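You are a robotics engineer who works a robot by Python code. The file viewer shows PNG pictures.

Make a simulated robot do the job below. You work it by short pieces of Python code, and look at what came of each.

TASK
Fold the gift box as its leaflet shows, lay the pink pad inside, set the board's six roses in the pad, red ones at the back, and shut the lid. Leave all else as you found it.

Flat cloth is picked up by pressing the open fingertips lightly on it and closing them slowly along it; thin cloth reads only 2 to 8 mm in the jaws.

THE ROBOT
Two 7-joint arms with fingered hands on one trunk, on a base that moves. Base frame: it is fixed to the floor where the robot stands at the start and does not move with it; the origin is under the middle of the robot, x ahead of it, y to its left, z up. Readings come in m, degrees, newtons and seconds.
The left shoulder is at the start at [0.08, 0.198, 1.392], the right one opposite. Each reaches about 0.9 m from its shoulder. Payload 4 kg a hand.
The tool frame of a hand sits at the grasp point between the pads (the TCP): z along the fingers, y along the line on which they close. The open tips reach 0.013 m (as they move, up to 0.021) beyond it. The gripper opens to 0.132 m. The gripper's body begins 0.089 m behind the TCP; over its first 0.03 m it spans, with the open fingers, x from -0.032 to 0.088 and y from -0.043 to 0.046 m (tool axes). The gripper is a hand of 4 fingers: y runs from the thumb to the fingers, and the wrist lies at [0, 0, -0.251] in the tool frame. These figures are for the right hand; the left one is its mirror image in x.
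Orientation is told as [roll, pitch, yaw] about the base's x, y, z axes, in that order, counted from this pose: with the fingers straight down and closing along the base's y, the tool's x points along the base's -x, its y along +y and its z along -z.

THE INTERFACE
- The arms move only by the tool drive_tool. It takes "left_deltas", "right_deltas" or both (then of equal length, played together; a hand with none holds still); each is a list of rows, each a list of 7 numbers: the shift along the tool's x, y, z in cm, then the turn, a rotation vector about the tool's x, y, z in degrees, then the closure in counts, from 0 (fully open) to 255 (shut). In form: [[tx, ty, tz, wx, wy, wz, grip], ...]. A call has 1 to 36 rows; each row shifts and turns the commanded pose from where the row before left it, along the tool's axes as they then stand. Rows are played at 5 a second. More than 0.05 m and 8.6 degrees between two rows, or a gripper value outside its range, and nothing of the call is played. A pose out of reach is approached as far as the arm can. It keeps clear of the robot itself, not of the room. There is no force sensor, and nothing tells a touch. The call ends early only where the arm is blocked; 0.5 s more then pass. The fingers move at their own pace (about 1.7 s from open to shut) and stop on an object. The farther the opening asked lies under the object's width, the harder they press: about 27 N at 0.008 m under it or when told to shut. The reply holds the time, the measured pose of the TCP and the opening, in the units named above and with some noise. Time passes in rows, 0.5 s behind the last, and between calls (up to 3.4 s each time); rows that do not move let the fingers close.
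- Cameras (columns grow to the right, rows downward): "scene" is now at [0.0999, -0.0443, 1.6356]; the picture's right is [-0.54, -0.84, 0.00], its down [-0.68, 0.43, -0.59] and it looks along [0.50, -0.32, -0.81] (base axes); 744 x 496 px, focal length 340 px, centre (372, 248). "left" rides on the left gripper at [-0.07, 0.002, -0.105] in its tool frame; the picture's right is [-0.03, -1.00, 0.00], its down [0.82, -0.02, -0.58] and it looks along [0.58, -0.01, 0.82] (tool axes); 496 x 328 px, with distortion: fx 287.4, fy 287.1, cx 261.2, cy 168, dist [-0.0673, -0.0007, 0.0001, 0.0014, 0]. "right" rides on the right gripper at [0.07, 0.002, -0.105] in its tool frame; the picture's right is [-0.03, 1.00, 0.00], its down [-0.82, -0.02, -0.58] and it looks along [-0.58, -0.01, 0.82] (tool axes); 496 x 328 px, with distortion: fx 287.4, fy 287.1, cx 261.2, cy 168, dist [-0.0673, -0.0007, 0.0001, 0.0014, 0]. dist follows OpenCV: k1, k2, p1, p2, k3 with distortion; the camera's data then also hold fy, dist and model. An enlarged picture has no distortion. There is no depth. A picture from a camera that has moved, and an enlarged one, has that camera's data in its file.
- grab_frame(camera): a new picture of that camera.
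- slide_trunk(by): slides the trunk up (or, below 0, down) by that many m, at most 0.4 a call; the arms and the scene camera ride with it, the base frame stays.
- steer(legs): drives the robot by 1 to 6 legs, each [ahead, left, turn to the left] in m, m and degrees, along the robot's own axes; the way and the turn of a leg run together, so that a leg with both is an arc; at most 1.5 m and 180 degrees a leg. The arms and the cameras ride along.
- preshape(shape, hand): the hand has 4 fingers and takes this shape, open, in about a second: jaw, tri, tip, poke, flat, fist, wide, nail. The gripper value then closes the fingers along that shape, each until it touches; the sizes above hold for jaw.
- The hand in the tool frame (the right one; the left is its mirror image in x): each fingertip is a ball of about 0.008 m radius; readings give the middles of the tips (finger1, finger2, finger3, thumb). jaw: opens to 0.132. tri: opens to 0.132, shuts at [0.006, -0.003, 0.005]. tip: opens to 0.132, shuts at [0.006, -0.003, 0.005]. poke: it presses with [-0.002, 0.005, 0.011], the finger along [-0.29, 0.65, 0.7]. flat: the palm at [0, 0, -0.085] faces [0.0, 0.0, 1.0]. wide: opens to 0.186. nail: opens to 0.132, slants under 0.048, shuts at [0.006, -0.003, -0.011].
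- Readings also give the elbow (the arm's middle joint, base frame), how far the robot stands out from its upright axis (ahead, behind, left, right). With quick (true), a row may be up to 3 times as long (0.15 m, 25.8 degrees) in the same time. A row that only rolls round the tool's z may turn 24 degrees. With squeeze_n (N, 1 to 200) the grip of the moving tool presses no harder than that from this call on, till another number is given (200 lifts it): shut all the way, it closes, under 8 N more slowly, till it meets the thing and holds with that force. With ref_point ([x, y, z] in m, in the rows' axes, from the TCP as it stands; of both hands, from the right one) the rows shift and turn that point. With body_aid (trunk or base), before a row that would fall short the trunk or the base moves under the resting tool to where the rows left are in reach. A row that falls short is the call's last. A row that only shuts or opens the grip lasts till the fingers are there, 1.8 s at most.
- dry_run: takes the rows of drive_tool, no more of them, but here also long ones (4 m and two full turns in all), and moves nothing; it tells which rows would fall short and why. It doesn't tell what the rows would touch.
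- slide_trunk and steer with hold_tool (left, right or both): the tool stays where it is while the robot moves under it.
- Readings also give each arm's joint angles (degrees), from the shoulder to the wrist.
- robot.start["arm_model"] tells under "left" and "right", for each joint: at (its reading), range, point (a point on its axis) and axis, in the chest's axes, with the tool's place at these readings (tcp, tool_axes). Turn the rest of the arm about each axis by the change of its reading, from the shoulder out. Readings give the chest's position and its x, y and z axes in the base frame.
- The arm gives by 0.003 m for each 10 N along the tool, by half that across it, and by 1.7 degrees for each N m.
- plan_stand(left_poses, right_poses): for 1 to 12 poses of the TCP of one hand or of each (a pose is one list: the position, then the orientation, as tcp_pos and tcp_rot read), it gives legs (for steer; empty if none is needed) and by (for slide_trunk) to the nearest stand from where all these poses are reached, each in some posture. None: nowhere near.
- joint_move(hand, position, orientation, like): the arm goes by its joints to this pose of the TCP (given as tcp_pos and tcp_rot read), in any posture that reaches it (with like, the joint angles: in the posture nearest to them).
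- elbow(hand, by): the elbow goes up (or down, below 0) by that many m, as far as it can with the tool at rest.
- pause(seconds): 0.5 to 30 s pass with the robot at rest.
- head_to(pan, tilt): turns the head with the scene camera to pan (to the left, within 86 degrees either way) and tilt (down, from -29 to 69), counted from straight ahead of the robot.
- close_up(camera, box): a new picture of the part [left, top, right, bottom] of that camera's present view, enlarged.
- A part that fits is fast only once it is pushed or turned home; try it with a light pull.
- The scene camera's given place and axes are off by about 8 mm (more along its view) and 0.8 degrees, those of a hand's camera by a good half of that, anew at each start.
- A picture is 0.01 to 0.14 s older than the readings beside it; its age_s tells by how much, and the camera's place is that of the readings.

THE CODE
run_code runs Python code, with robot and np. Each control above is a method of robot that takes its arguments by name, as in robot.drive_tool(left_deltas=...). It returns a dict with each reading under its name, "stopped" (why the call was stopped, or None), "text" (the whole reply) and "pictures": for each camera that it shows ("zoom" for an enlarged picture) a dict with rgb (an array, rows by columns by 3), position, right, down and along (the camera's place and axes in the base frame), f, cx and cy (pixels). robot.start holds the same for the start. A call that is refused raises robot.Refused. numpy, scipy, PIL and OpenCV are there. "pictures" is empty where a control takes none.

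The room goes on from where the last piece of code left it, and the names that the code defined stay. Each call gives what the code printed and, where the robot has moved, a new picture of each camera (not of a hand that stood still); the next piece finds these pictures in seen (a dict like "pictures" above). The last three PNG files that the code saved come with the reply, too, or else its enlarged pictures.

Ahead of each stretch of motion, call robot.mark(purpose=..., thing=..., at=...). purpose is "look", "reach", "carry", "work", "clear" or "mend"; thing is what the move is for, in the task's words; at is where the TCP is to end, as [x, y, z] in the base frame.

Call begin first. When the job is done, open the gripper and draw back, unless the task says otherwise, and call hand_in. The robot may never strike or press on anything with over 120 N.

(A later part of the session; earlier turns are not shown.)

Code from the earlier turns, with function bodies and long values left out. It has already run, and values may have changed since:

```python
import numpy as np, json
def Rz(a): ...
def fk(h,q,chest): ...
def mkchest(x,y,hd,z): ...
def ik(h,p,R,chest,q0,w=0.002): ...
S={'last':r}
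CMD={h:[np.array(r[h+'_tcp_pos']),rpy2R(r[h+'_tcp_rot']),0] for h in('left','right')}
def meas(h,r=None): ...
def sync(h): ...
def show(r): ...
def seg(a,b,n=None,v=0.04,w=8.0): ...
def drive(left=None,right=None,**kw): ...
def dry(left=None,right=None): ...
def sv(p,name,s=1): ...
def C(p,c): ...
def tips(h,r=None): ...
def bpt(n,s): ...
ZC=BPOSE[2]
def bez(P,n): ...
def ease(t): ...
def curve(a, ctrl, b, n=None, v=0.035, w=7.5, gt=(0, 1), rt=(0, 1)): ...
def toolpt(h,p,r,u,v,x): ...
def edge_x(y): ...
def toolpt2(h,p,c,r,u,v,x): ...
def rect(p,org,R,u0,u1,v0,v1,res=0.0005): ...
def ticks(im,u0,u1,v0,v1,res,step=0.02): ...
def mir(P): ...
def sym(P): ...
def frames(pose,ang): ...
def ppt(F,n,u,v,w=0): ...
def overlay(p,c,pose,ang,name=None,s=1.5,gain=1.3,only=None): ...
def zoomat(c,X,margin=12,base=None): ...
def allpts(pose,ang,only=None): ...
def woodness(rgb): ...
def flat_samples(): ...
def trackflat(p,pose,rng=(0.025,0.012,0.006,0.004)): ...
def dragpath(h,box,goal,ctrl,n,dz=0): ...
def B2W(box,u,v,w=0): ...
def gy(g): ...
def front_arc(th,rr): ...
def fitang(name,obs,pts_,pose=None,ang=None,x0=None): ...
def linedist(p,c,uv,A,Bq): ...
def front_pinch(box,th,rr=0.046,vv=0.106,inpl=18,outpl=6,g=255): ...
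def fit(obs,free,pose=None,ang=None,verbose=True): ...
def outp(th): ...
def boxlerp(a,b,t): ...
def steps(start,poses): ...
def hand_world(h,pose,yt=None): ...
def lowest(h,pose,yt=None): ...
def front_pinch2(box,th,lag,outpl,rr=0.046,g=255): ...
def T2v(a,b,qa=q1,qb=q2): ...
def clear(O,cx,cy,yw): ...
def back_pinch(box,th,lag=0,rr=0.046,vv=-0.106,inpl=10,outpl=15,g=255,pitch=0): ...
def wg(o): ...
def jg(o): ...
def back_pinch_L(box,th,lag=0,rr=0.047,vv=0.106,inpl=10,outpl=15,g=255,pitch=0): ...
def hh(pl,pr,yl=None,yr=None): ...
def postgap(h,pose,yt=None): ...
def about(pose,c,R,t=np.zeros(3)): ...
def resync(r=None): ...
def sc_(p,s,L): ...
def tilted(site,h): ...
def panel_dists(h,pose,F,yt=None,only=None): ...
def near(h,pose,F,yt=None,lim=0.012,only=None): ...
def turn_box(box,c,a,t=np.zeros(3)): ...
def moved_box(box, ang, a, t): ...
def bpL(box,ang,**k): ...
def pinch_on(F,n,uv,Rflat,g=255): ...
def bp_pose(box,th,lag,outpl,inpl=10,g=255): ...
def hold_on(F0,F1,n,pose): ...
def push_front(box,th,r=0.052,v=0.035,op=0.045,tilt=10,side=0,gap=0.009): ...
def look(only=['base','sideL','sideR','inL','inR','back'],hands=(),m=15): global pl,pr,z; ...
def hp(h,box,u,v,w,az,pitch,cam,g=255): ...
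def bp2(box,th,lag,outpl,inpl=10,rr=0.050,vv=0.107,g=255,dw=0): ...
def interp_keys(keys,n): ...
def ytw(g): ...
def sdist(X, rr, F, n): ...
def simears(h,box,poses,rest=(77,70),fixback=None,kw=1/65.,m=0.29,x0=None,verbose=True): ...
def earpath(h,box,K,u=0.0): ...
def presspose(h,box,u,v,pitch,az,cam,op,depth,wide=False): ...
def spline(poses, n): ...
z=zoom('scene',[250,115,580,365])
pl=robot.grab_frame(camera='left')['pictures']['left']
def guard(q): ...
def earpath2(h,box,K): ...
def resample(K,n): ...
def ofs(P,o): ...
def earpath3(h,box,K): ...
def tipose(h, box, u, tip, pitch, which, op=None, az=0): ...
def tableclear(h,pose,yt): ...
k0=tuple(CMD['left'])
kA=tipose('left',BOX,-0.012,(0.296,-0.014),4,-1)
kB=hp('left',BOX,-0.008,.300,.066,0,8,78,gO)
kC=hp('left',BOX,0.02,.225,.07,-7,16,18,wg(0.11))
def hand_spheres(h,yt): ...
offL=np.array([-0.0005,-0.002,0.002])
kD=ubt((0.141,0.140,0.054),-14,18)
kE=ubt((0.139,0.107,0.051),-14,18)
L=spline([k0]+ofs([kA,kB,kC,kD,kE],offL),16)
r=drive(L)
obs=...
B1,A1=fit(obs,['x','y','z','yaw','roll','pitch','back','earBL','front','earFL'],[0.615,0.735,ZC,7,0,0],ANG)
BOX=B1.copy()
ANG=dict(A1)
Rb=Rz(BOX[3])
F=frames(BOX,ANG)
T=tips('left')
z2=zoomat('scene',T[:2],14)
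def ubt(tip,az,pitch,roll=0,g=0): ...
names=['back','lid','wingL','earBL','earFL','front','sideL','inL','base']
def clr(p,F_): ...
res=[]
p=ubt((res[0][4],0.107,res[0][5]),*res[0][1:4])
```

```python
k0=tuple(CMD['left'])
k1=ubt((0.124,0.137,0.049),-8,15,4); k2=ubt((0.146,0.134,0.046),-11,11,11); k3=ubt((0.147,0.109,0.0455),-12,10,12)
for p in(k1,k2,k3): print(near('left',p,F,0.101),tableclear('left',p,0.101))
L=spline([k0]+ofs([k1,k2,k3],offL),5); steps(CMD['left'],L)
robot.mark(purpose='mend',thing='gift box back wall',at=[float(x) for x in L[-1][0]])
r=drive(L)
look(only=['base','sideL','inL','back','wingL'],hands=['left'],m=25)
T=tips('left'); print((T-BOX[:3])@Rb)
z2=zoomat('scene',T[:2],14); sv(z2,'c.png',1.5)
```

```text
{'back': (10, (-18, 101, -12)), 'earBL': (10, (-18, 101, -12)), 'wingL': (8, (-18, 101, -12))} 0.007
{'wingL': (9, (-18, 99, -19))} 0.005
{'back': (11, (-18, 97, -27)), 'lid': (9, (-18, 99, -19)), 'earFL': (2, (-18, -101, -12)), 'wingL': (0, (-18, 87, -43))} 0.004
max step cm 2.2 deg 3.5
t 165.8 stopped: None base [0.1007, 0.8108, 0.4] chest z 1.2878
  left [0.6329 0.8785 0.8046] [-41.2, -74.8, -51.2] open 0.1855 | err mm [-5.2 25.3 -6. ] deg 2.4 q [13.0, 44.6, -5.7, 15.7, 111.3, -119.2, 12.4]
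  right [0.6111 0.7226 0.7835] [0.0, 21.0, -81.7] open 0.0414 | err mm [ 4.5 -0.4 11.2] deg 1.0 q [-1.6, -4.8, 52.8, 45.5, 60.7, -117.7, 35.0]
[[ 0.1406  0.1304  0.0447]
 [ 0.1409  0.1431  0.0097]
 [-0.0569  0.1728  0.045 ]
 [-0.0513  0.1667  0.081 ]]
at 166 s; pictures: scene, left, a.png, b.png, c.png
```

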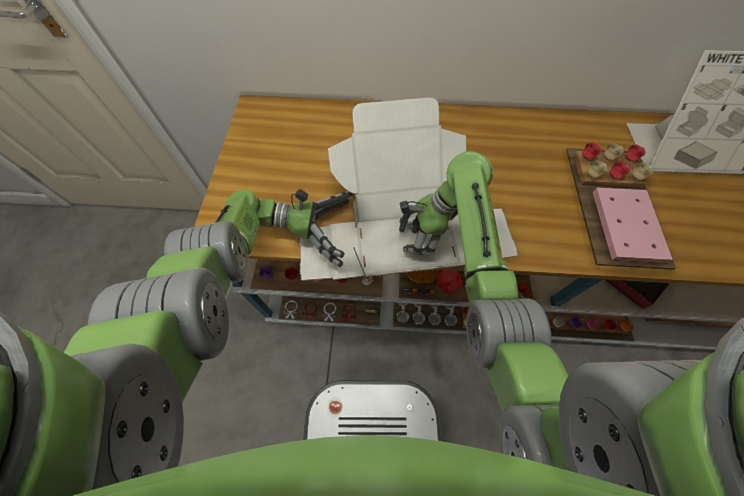

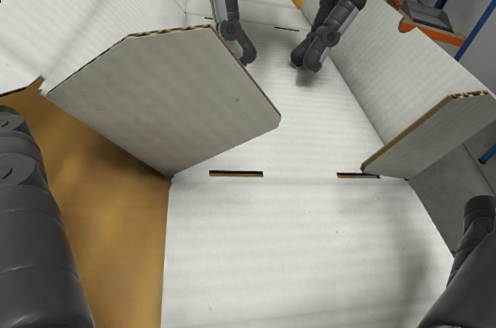

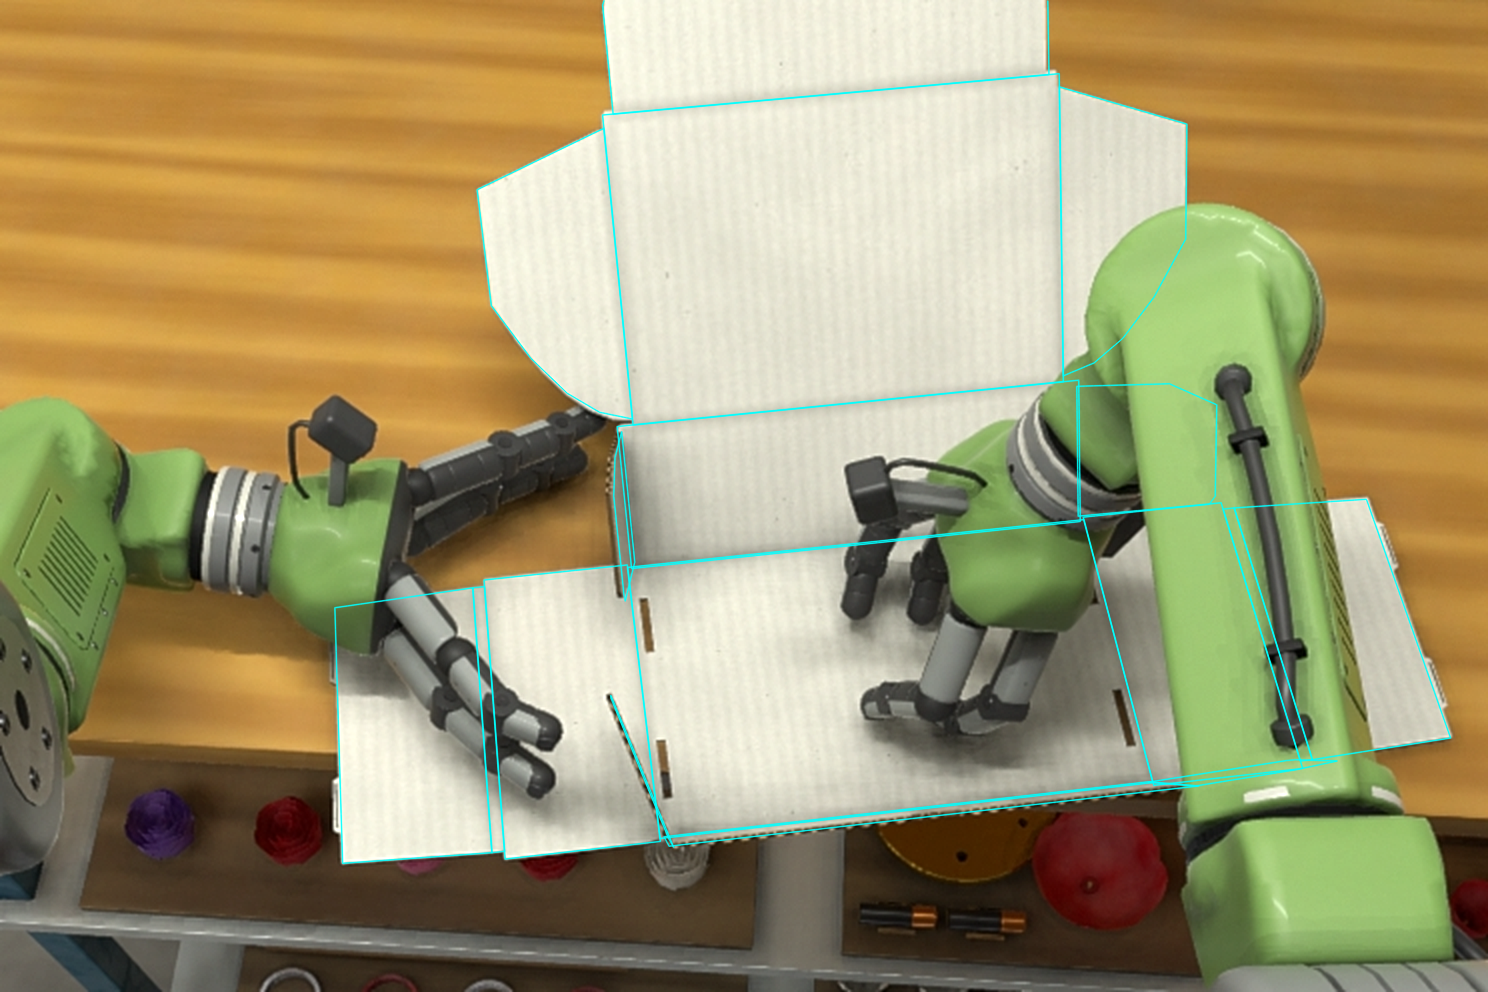

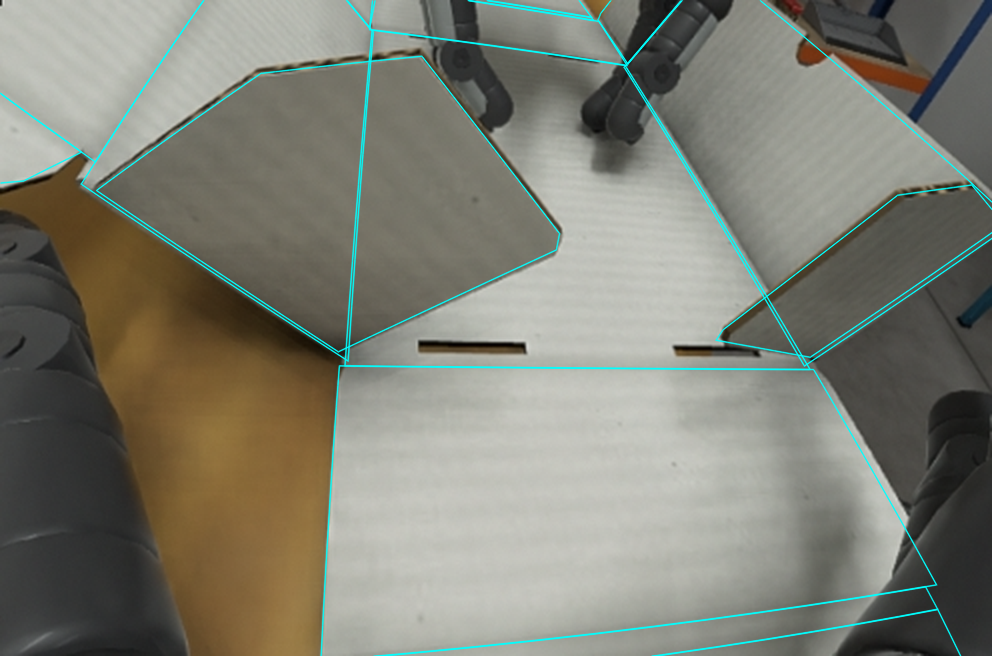

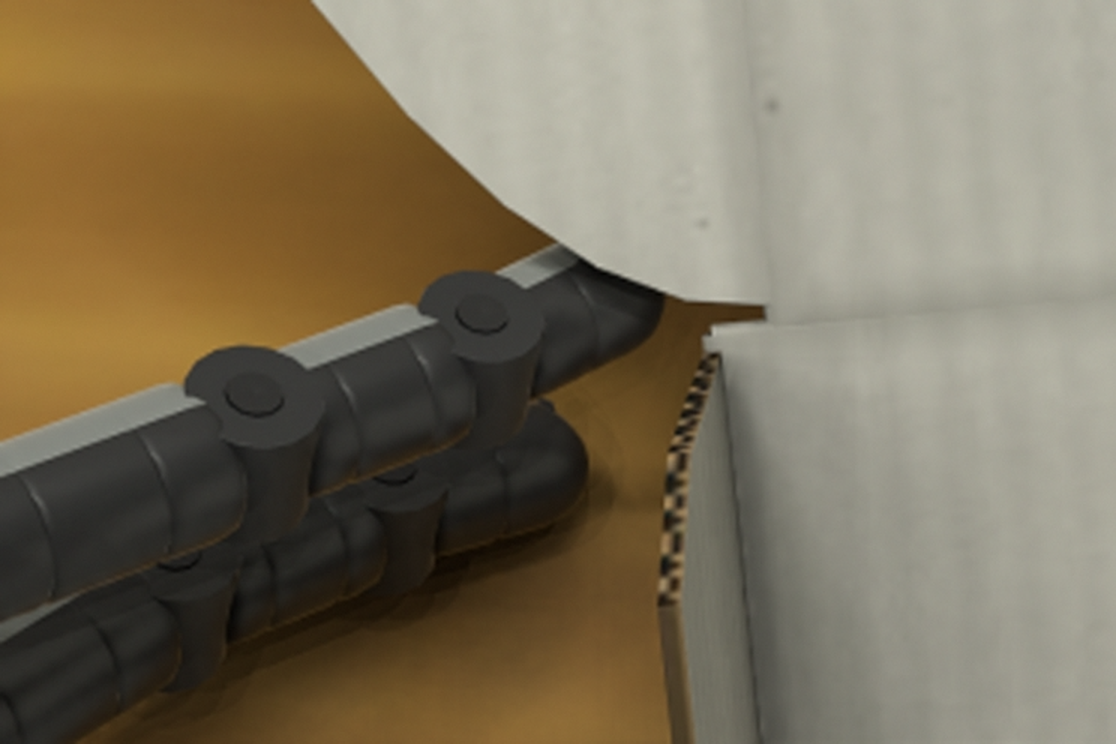

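```python
print([l for l in r['text'].split('\n') if 'reach' in l or 'short' in l or 'command' in l])
robot.mark(purpose='reach',thing='gift box left end',at=[float(x) for x in CMD['left'][0]])
r=robot.steer(legs=[[0.08,0,0]],hold_tool='both')
S['last']=r; show(r); print(r['right_fingertips'],'\n',tips('right'))
look(only=['base','sideL','inL','back','wingL'],m=25)
print((tips('left')-BOX[:3])@Rb)
```

```text
['left hand out of reach, approached as far as the arm can: row 4 (row 4: the arm is stretched; short by 0.004 m and 1.0 degrees)']
t 168.2 stopped: None base [0.1786, 0.8129, 0.5] chest z 1.2892
  left [0.6309 0.8777 0.8056] [-41.2, -74.6, -51.2] open 0.1855 | err mm [-7.2 24.5 -5. ] deg 2.4 q [15.5, 6.0, 21.0, 43.9, 120.0, -131.0, 34.7]
  right [0.6106 0.7226 0.7839] [0.1, 21.0, -81.7] open 0.0409 | err mm [ 4.  -0.4 11.6] deg 1.0 q [-2.0, -26.0, 62.6, 59.0, 62.2, -120.2, 37.6]
[[0.018, 0.0276, 0.0052], [-0.0176, 0.0279, 0.0048], [-0.0183, -0.0289, 0.0047], [0.0188, -0.0276, 0.0042]] 
 [[0.6352 0.745  0.7855]
 [0.6403 0.7121 0.7732]
 [0.5842 0.7032 0.7729]
 [0.5805 0.7375 0.7867]]
[[ 0.1385  0.1298  0.0455]
 [ 0.1387  0.1427  0.0105]
 [-0.059   0.1723  0.0462]
 [-0.0533  0.166   0.0822]]
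at 168 s; pictures: scene, a.png
```

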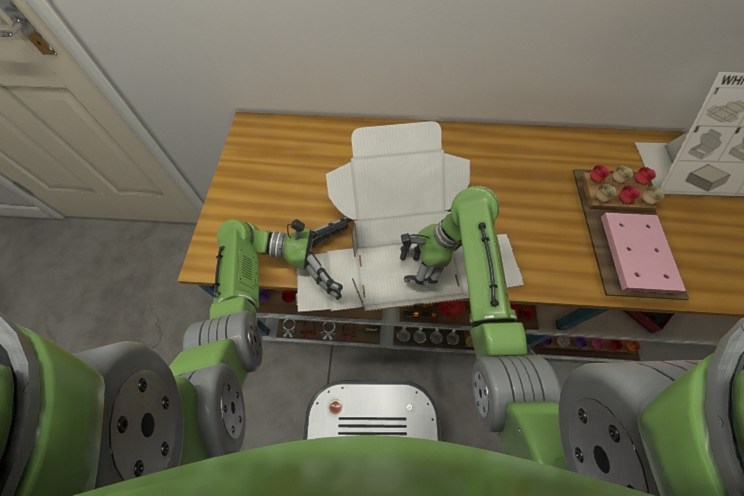

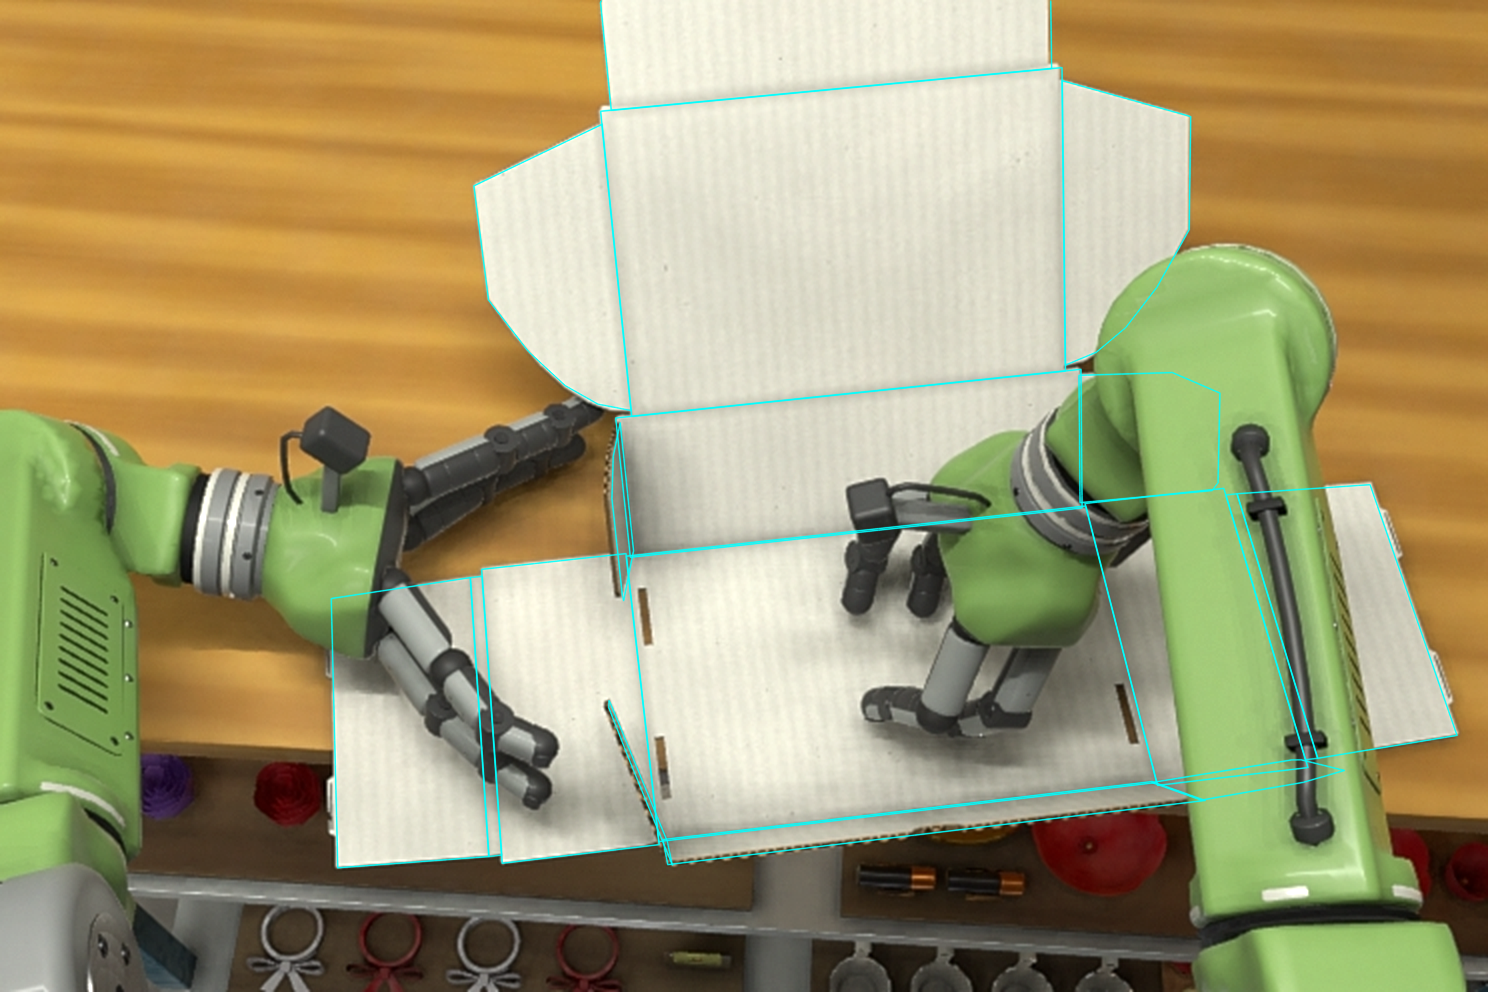

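```python
sync('left'); sync('right')
pR=(CMD['right'][0]+np.array([0,0,-0.008]),CMD['right'][1],CMD['right'][2])
k0=tuple(CMD['left'])
k2=ubt((0.147,0.124,0.046),-12,10,12); k3=ubt((0.146,0.110,0.046),-12,10,12); k4=ubt((0.131,0.107,0.049),-13,11,9); k5=ubt((0.112,0.106,0.053),-14,13,5)
for p,b in((k3,47),(k4,55),(k5,70)): print(near('left',p,frames(BOX,dict(ANG,back=b)),0.101),tableclear('left',p,0.101))
L=[k2,k3,k4,k5]; steps(CMD['left'],L); d=dry(L)
robot.mark(purpose='work',thing='gift box back wall',at=[float(x) for x in L[-1][0]])
r=drive(L,[pR])
ANG['back']=70
look(only=['base','sideL','inL','back','wingL'],hands=['left'],m=25)
T=tips('left'); print((T-BOX[:3])@Rb); print(r['right_fingertips'])
```

```text
{'back': (10, (-18, 99, -19)), 'lid': (9, (-18, 99, -19)), 'earFL': (3, (-18, -101, -12)), 'wingL': (0, (-18, 87, -43))} 0.005
{'back': (4, (-18, 97, -27)), 'lid': (6, (-18, 99, -19)), 'earBL': (6, (-18, 97, -27)), 'earFL': (5, (-18, -101, -12)), 'wingL': (2, (-18, 95, -34))} 0.007
{'back': (4, (-18, 97, -27)), 'lid': (8, (-18, 99, -19)), 'earBL': (5, (-18, 97, -27)), 'wingL': (7, (-18, 95, -34))} 0.011
max step cm 1.8 deg 4.8
every row is in reach
left fingertips at the last pose, as now bent (base frame): [[0.704, 0.848, 0.814], [0.707, 0.861, 0.78], [0.505, 0.878, 0.797], [0.507, 0.872, 0.833]]
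t 169.4 stopped: None base [0.1785, 0.8129, 0.5] chest z 1.2896
  left [0.6038 0.8548 0.8033] [-21.2, -76.2, -74.2] open 0.1855 | err mm [-1.1  0.9  0.1] deg 0.5 q [12.4, 0.0, 23.5, 49.7, 119.1, -130.6, 31.3]
  right [0.6127 0.7231 0.7851] [0.0, 20.6, -81.9] open 0.0419 | err mm [2.1 0.5 9.2] deg 0.4 q [-2.2, -25.1, 62.2, 58.4, 61.6, -120.0, 37.6]
[[ 0.1129  0.108   0.0525]
 [ 0.1113  0.1173  0.0175]
 [-0.0866  0.1594  0.0351]
 [-0.0846  0.1527  0.0714]]
[[0.018, 0.0276, 0.0052], [-0.0176, 0.0279, 0.0048], [-0.0178, -0.03, 0.0055], [0.0188, -0.0276, 0.0042]]
at 169 s; pictures: scene, left, a.png, b.png
```

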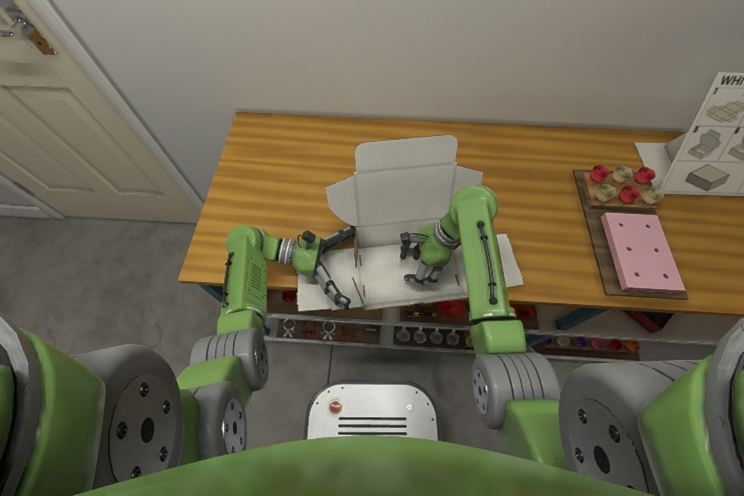

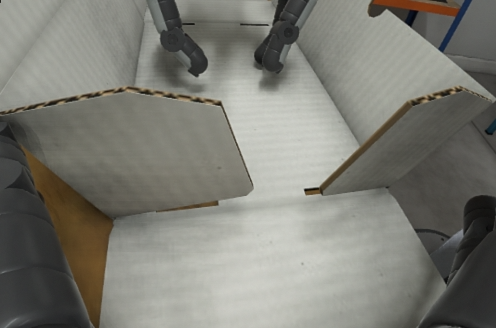

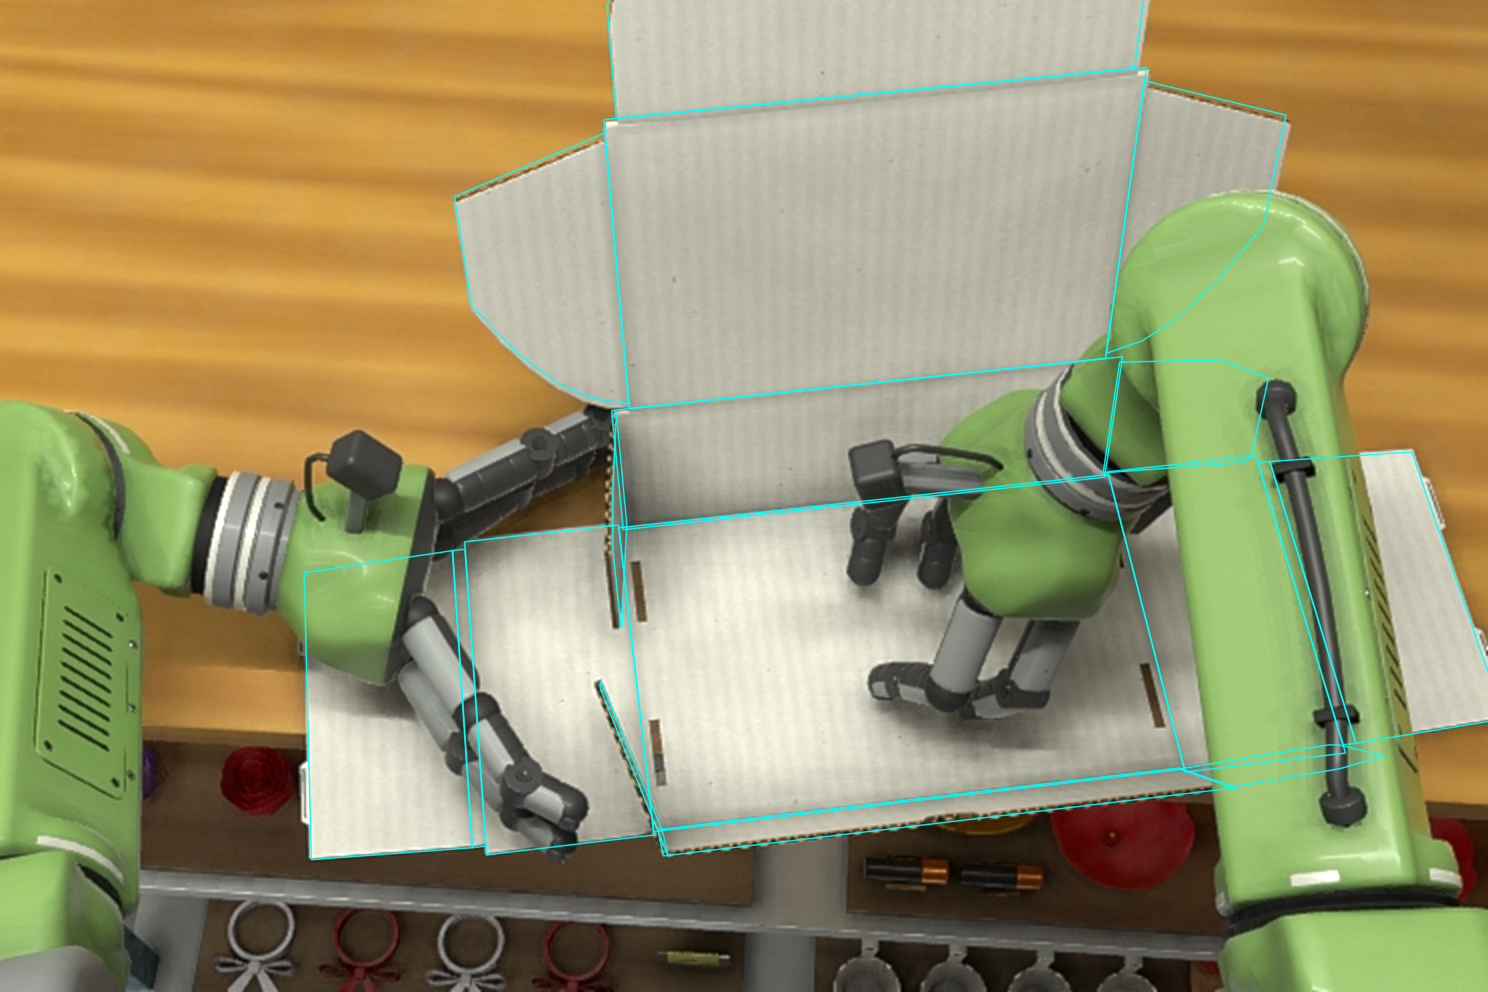

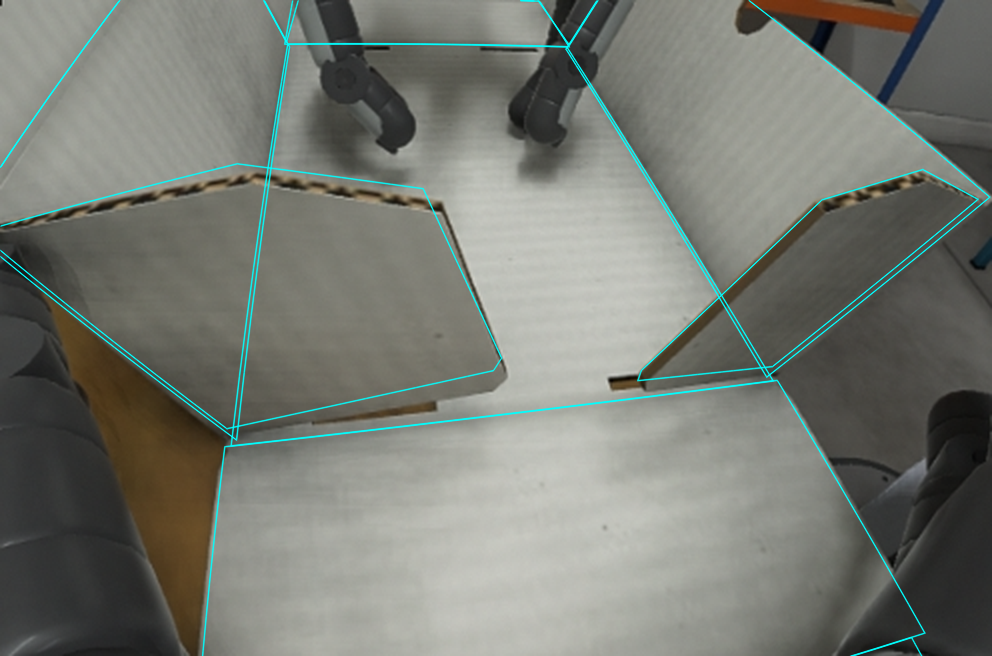

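```python
kF=ubt((0.096,0.107,0.054),-14,15,1); kG=ubt((0.0915,0.108,0.054),-8,16,-2.5); kH=ubt((0.0885,0.109,0.054),0,16,-2.5)
for p,b in((kF,88),(kG,91),(kH,92)): print(near('left',p,frames(BOX,dict(ANG,back=b)),0.101),tableclear('left',p,0.101))
L=[kF,kG]+seg(kG,kH,n=2); steps(CMD['left'],L)
robot.mark(purpose='reach',thing='gift box left end',at=[float(x) for x in L[-1][0]])
r=drive(L)
ANG['back']=91
look(only=['base','sideL','inL','back','wingL'],hands=['left'],m=25)
T=tips('left'); print((T-BOX[:3])@Rb)
```

```text
{'back': (8, (-18, 97, -27)), 'earBL': (9, (-18, 97, -27))} 0.012
{'back': (5, (-18, 97, -27)), 'earBL': (6, (-18, 97, -27)), 'sideL': (12, (18, -87, -43))} 0.013
{'front': (1, (-18, -99, -19)), 'back': (2, (-18, 97, -27)), 'earBL': (2, (-18, 97, -27)), 'earFL': (1, (-18, -97, -27))} 0.013
max step cm 1.6 deg 6.2
t 171.4 stopped: None base [0.1785, 0.8128, 0.5] chest z 1.2896
  left [0.5854 0.8313 0.7912] [8.9, -73.9, -91.8] open 0.1855 | err mm [-0.  -2.1  0.3] deg 0.2 q [10.8, -16.0, 24.9, 67.2, 108.6, -108.8, 18.0]
  right [0.6122 0.7237 0.7858] [0.0, 20.6, -81.9] open 0.0403 | err mm [1.6 1.1 9.9] deg 0.4 q [-2.2, -25.3, 62.3, 58.6, 61.6, -120.1, 37.7]
[[ 0.0995  0.1161  0.0576]
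 [ 0.0911  0.1178  0.0195]
 [-0.1119  0.1192  0.0108]
 [-0.1133  0.1112  0.0469]]
at 172 s; pictures: scene, left, a.png, b.png
```

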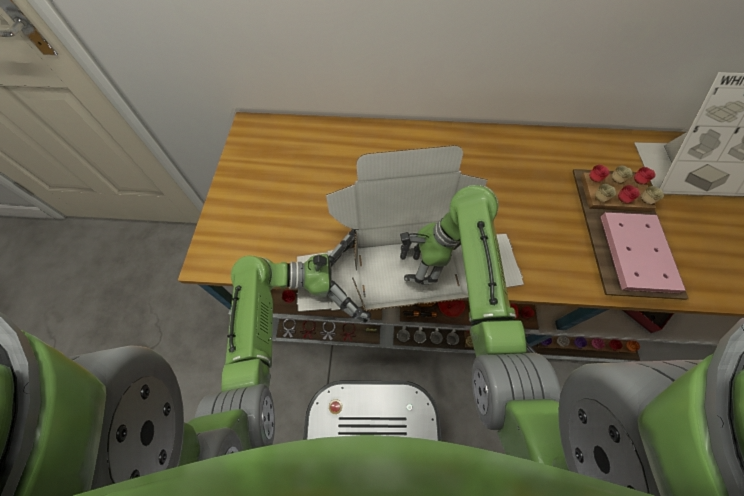

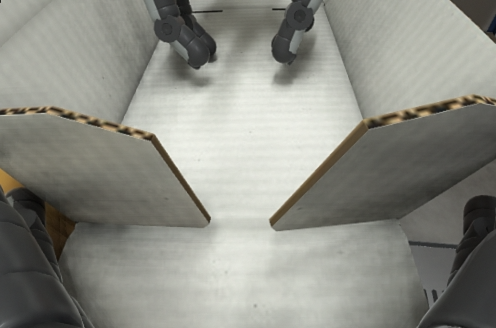

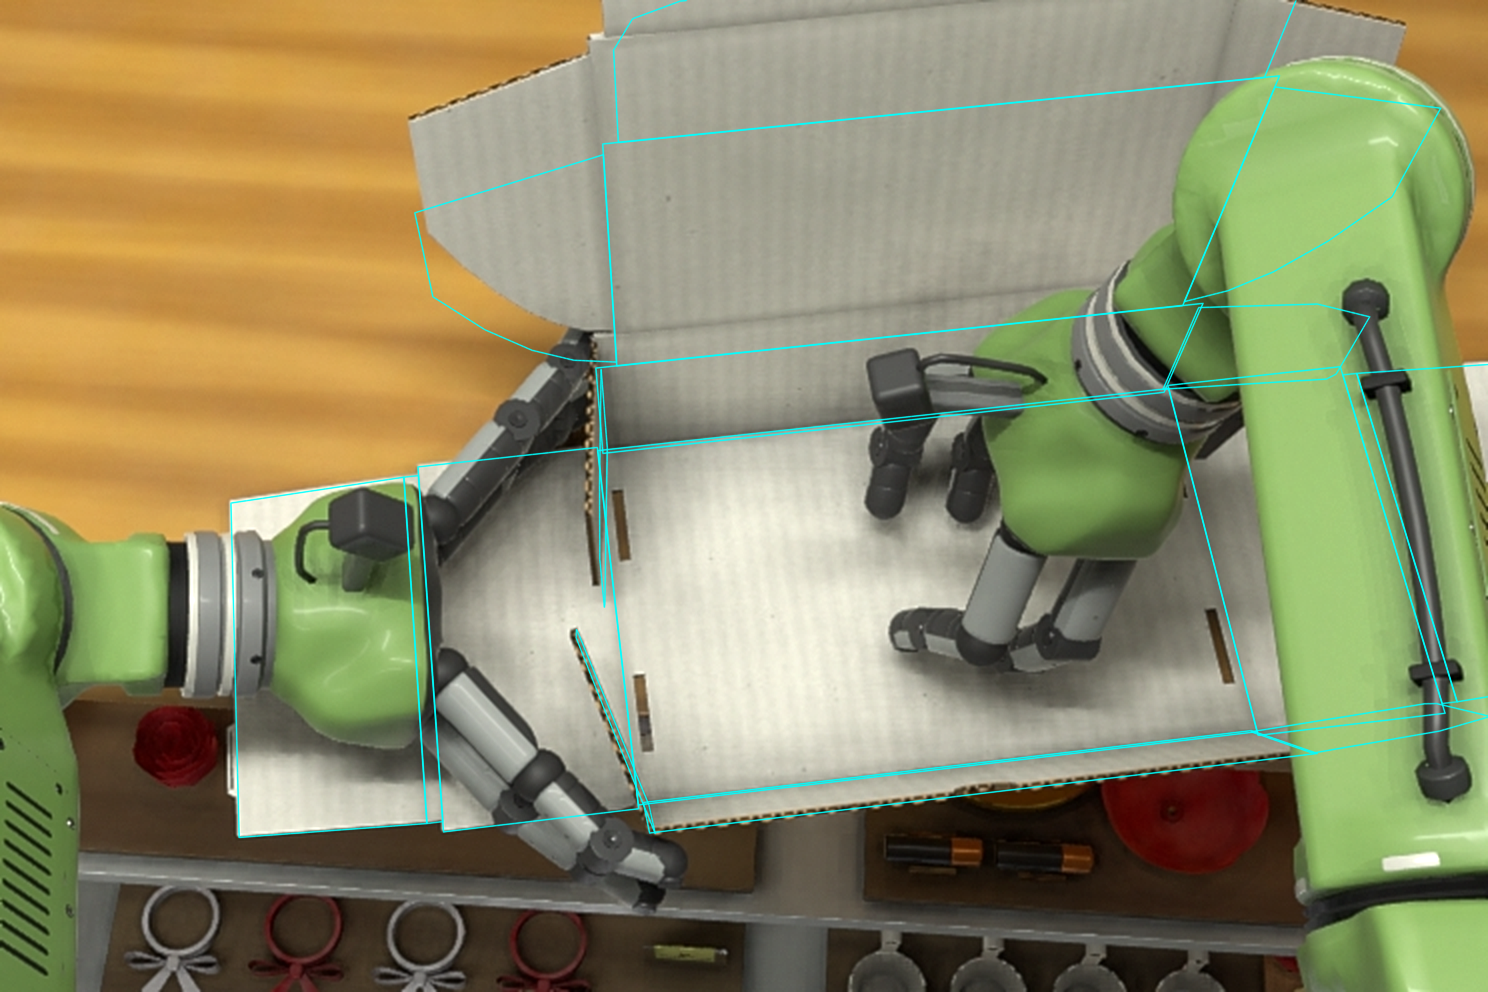

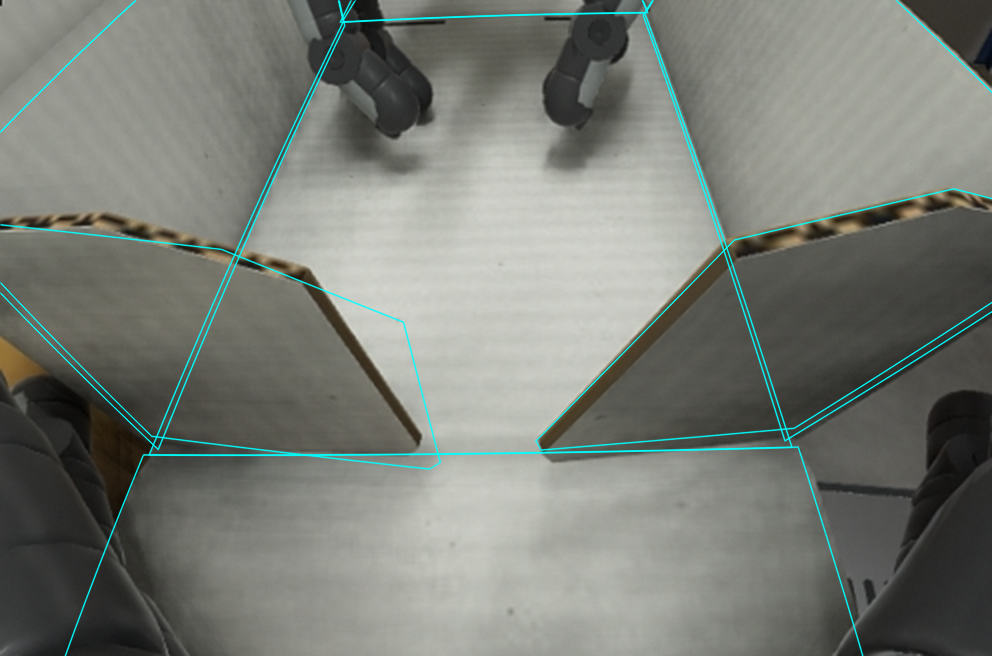

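```python
kI=hp('left',BOX,-0.008,0.097,0.036,0,13,0,wg(0.176)); kJ=hp('left',BOX,-0.001,0.100,0.040,0,9,0,wg(0.15)); 
kI=(kI[0]+np.array([0,0.002,0]),)+kI[1:]; kJ=(kJ[0]+np.array([0,0.002,0]),)+kJ[1:]
print(Rb.T@(CMD['left'][0]-BOX[:3]),tableclear('left',kJ,0.088))
L=[kI,kJ]; steps(CMD['left'],L)
robot.mark(purpose='reach',thing='gift box left end',at=[float(x) for x in L[-1][0]])
r=drive(L)
print(r['left_fingertips'])
r=drive([(kJ[0],kJ[1],255)])
ANG.update(back=91,front=91)
look(only=['base','sideL','inL','back','wingL'],hands=['left'],m=25)
T=tips('left'); print((T-BOX[:3])@Rb); print(r['left_fingertips'])
```

```text
[-0.0116  0.1032  0.029 ] 0.013
max step cm 0.9 deg 4.0
t 172.5 stopped: None base [0.1785, 0.8129, 0.5] chest z 1.2896
  left [0.597  0.8327 0.801 ] [-0.4, -81.2, -81.9] open 0.1746 | err mm [ 0.6 -1.  -0.9] deg 0.2 q [11.7, -11.7, 22.7, 61.2, 116.6, -111.5, 18.0]
  right [0.6125 0.7227 0.7848] [0.5, 20.5, -81.7] open 0.0411 | err mm [1.9 0.1 8.9] deg 0.6 q [-2.1, -25.5, 62.2, 58.9, 61.3, -119.6, 37.3]
[[-0.0179, 0.0963, -0.0076], [0.0177, 0.0922, -0.0054], [0.0186, -0.09, -0.0048], [-0.0184, -0.0928, -0.0089]]
t 173.3 stopped: None base [0.1785, 0.8129, 0.5] chest z 1.2899
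  left [0.5991 0.8345 0.802 ] [-0.5, -81.2, -81.8] open 0.1629 | err mm [2.7 0.8 0.1] deg 0.2 q [11.8, -11.4, 22.7, 61.1, 116.5, -111.7, 18.3]
  right [0.6141 0.7213 0.7842] [0.2, 20.4, -81.7] open 0.0404 | err mm [ 3.5 -1.3  8.3] deg 0.6 q [-2.1, -25.4, 62.3, 58.8, 61.4, -119.9, 37.5]
[[ 0.0869  0.103   0.0583]
 [ 0.0881  0.1088  0.0228]
 [-0.0815  0.1068  0.023 ]
 [-0.0799  0.1002  0.0593]]
[[-0.018, 0.0848, -0.0032], [0.0179, 0.086, -0.0035], [0.0177, -0.0836, -0.0018], [-0.0192, -0.082, -0.0008]]
at 173 s; pictures: scene, left, a.png, b.png
```

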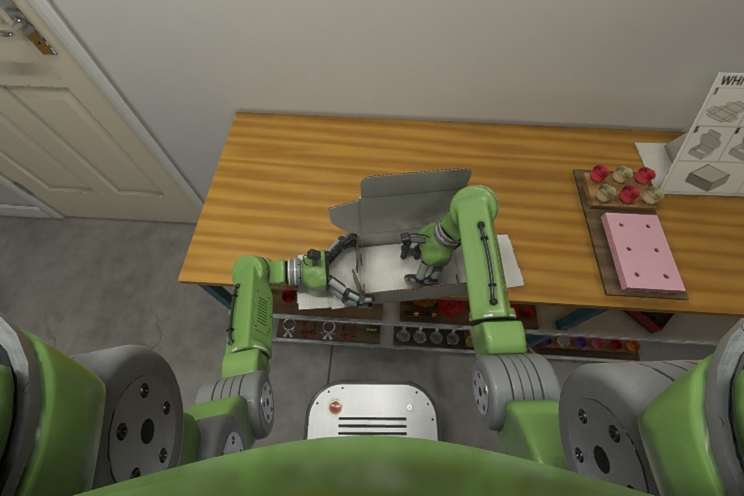

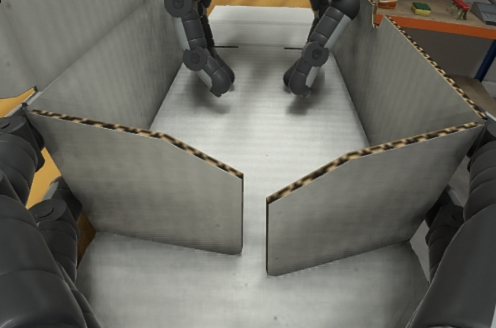

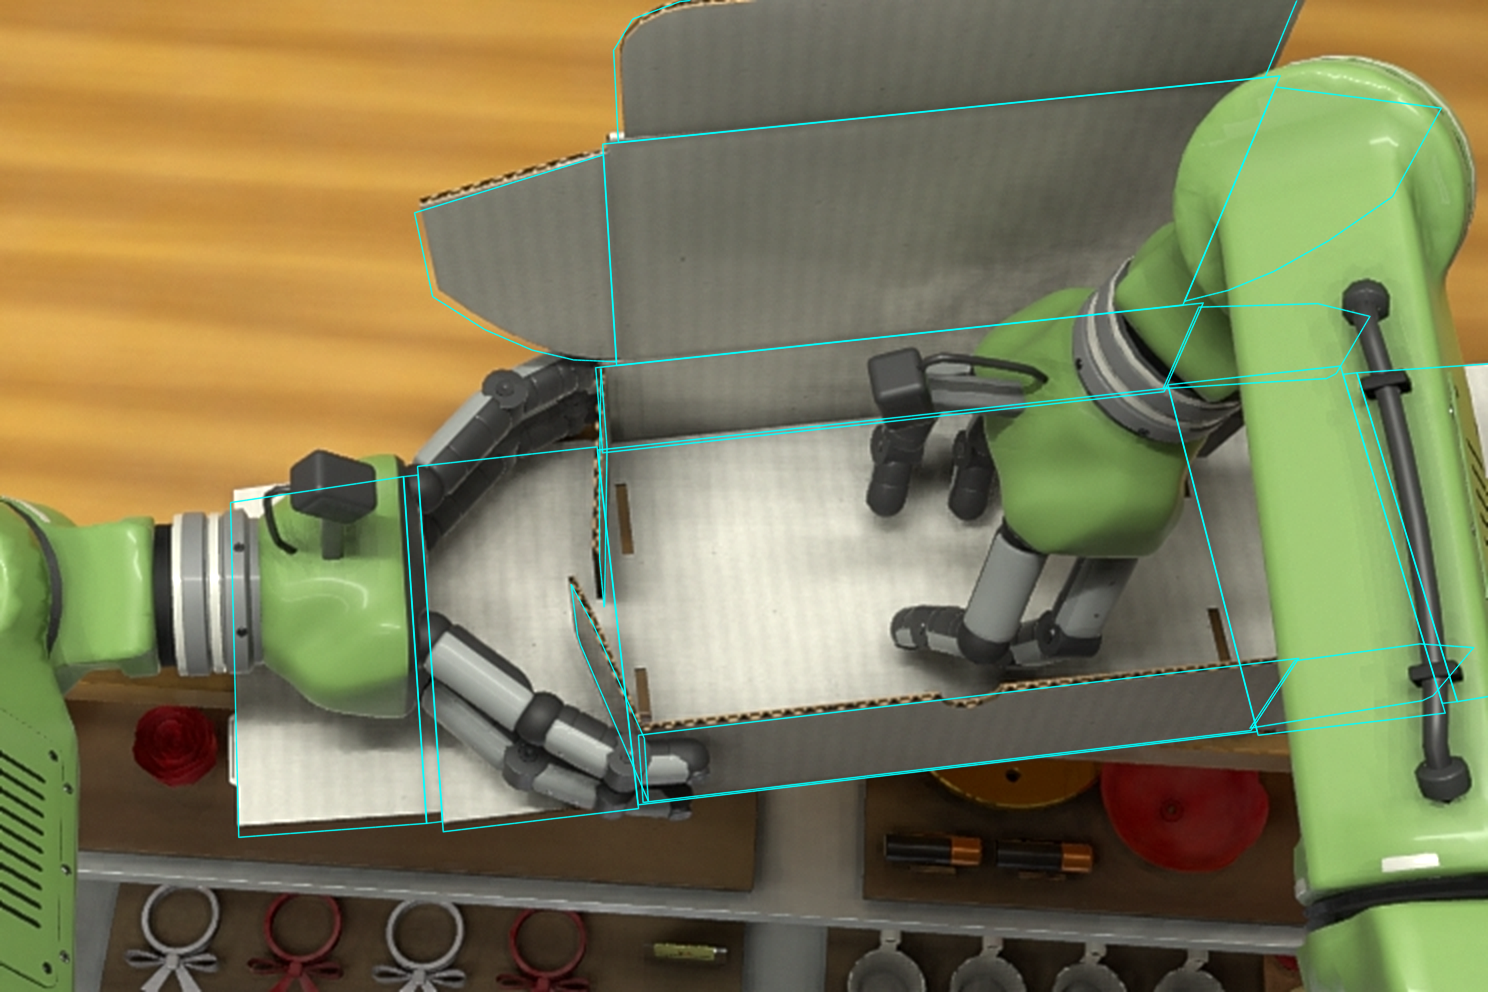

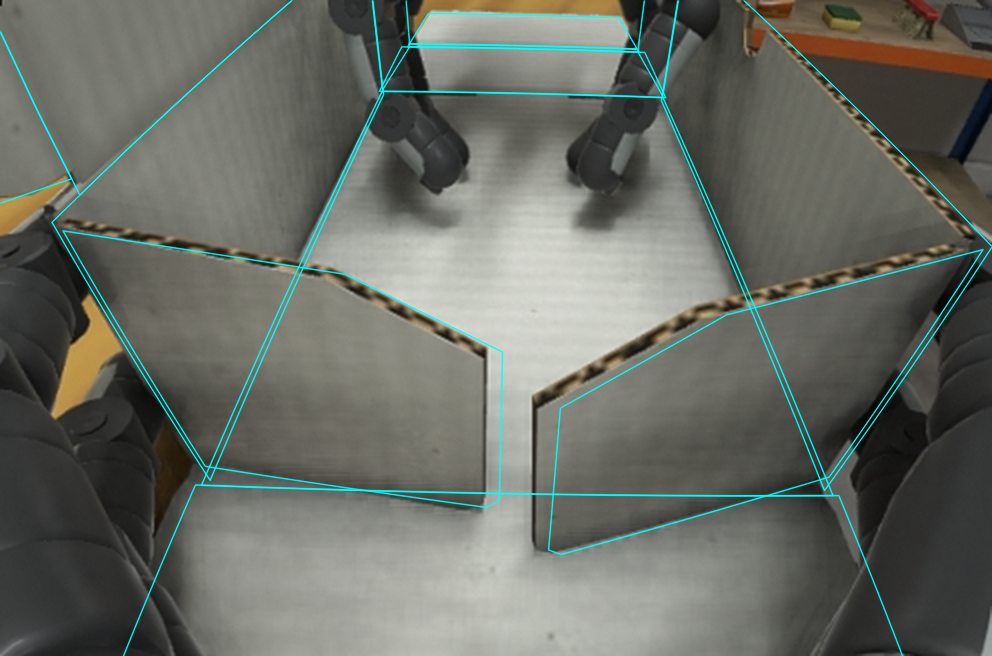

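```python
obs=sc_(z,2,[((238,825),'inL',(-0.0703,0.2705)),((234,490),'inL',(0.0703,0.2705)),((421,203),'wingL',(0.2695,0.173)),((609,135),'lid',(0.298,0.11)),((625,519),'base',(0.0405,0.114)),((800,712),'front',(-0.149,0.118),(-0.149,-0.118)),((1150,671),'front',(-0.149,0.118),(-0.149,-0.118)),((1217,634),'base',(0.076,-0.114),(-0.076,-0.114)),((750,428),'base',(0.076,0.12),(0.076,-0.12))])
obs+=[(pl,'left',(486/2,351/2),'earBL',(0.131,0.189)),(pl,'left',(535/2,401/2),'earFL',(-0.131,0.189)),(pl,'left',(430/2,11/2),'inR',(0.0703,-0.2705)),(pl,'left',(620/2,14/2),'inR',(-0.0703,-0.2705))]
B1,A1=fit(obs,['x','y','z','yaw','roll','pitch','back','earBL','front','earFL'],BOX,ANG)
BOX=B1.copy(); BOX[4:]=0; BOX[2]=ZC; ANG=dict(A1); Rb=Rz(BOX[3])
sync('left'); GL=(Rb.T@(CMD['left'][0]-BOX[:3]),Rb.T@CMD['left'][1]); print(GL)
def gripL(box): return (np.array(box[:3])+Rz(box[3])@GL[0],Rz(box[3])@GL[1],255)
def rposes(b): return [hp('right',b,0,.195,.034,0,18,0),hp('right',b,0,.08,.045,0,18,0),tipose('right',b,-.035,(.30,-.015),10,-1,az=15),tipose('right',b,-.02,(.21,.075),8,-1,az=12),tipose('right',b,0,(.13,.065),3,-1,az=3),tipose('right',b,0,(.10,.13),30,1),tipose('right',b,0,(.065,.085),70,1),hp('right',b,0,.117,.03,0,90,90)]
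qr0=[np.array(q,float) for q in([40,-11,45,35,109,-145,22],[18,-20,38,62,105,-124,28],[55,0,20,50,125,-150,-64],[45,-10,30,55,130,-150,-55],[30,-10,25,60,125,-135,-55],[20,-20,45,70,115,-145,-32],[-2,-27,47,89,72,-136,-28],[-14,-24,45,84,49,-133,-24])]
def evalstand(b,ch,verbose=False):
    worst=[]; 
    for h,p,q0 in [('left',gripL(b),S['last']['left_joint angles'])]+[('right',p,q) for p,q in zip(rposes(b),qr0)]:
        q,ep,er=ik(h,p[0],p[1],ch,q0); P=fk(h,q,ch)[2]; reach=np.linalg.norm(P[5]-P[1])
        worst.append(max((abs(q[5])-150)/10,(guard(q)-0.2)/0.08,(reach-0.60)/0.02,ep*1000 if ep>0.001 else -9,er-0.3 if er>0.3 else -9))
        if verbose: print(h,np.round(q).astype(int),'reach %.3f g %.2f'%(reach,guard(q)),np.round(P[5],2),round(ep*1000,1))
    return max(worst)
res=[]
for yaw in(-3,-10):
  b=np.array([0.578,0.84,ZC,yaw,0,0])
  for rx in(0.12,0.15,0.18):
    for ry in(0.76,0.80,0.84):
      for cz in(1.23,1.29):
        res.append((round(evalstand(b,mkchest(rx,ry,0.5,cz)),2),yaw,rx,ry,cz))
res.sort(); print(res[:10])
```

```text
{'x': np.float64(612.5), 'y': np.float64(731.8), 'z': np.float64(764.2), 'yaw': np.float64(7.0), 'roll': np.float64(-0.0), 'pitch': np.float64(0.3), 'back': np.float64(91.8), 'earBL': np.float64(82.4), 'front': np.float64(91.1), 'earFL': np.float64(73.7)} res mm [ 0.4 -0.  -0.   0.5 -0.6 -0.4 -0.6  0.1 -0.2 -0.5  1.  -0.2  1.1  0.3 -0.1 -0.1  0.8  0.1 -0.1  0.1  0.3  1. ]
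(array([-0.0008,  0.1036,  0.0401]), array([[-0.0031,  0.9999,  0.0116],
       [ 0.153 ,  0.0119, -0.9882],
       [-0.9882, -0.0013, -0.153 ]]))
[(np.float64(0.83), -3, 0.12, 0.76, 1.23), (np.float64(0.94), -3, 0.12, 0.84, 1.29), (np.float64(0.99), -3, 0.15, 0.8, 1.29), (np.float64(1.11), -3, 0.12, 0.8, 1.23), (np.float64(1.15), -3, 0.15, 0.76, 1.23), (np.float64(1.25), -3, 0.15, 0.76, 1.29), (np.float64(1.3), -3, 0.12, 0.84, 1.23), (np.float64(1.3), -3, 0.15, 0.8, 1.23), (np.float64(1.3), -3, 0.15, 0.84, 1.29), (np.float64(1.35), -3, 0.18, 0.76, 1.29)]
at 173 s; pictures: none, as the robot has not moved
```

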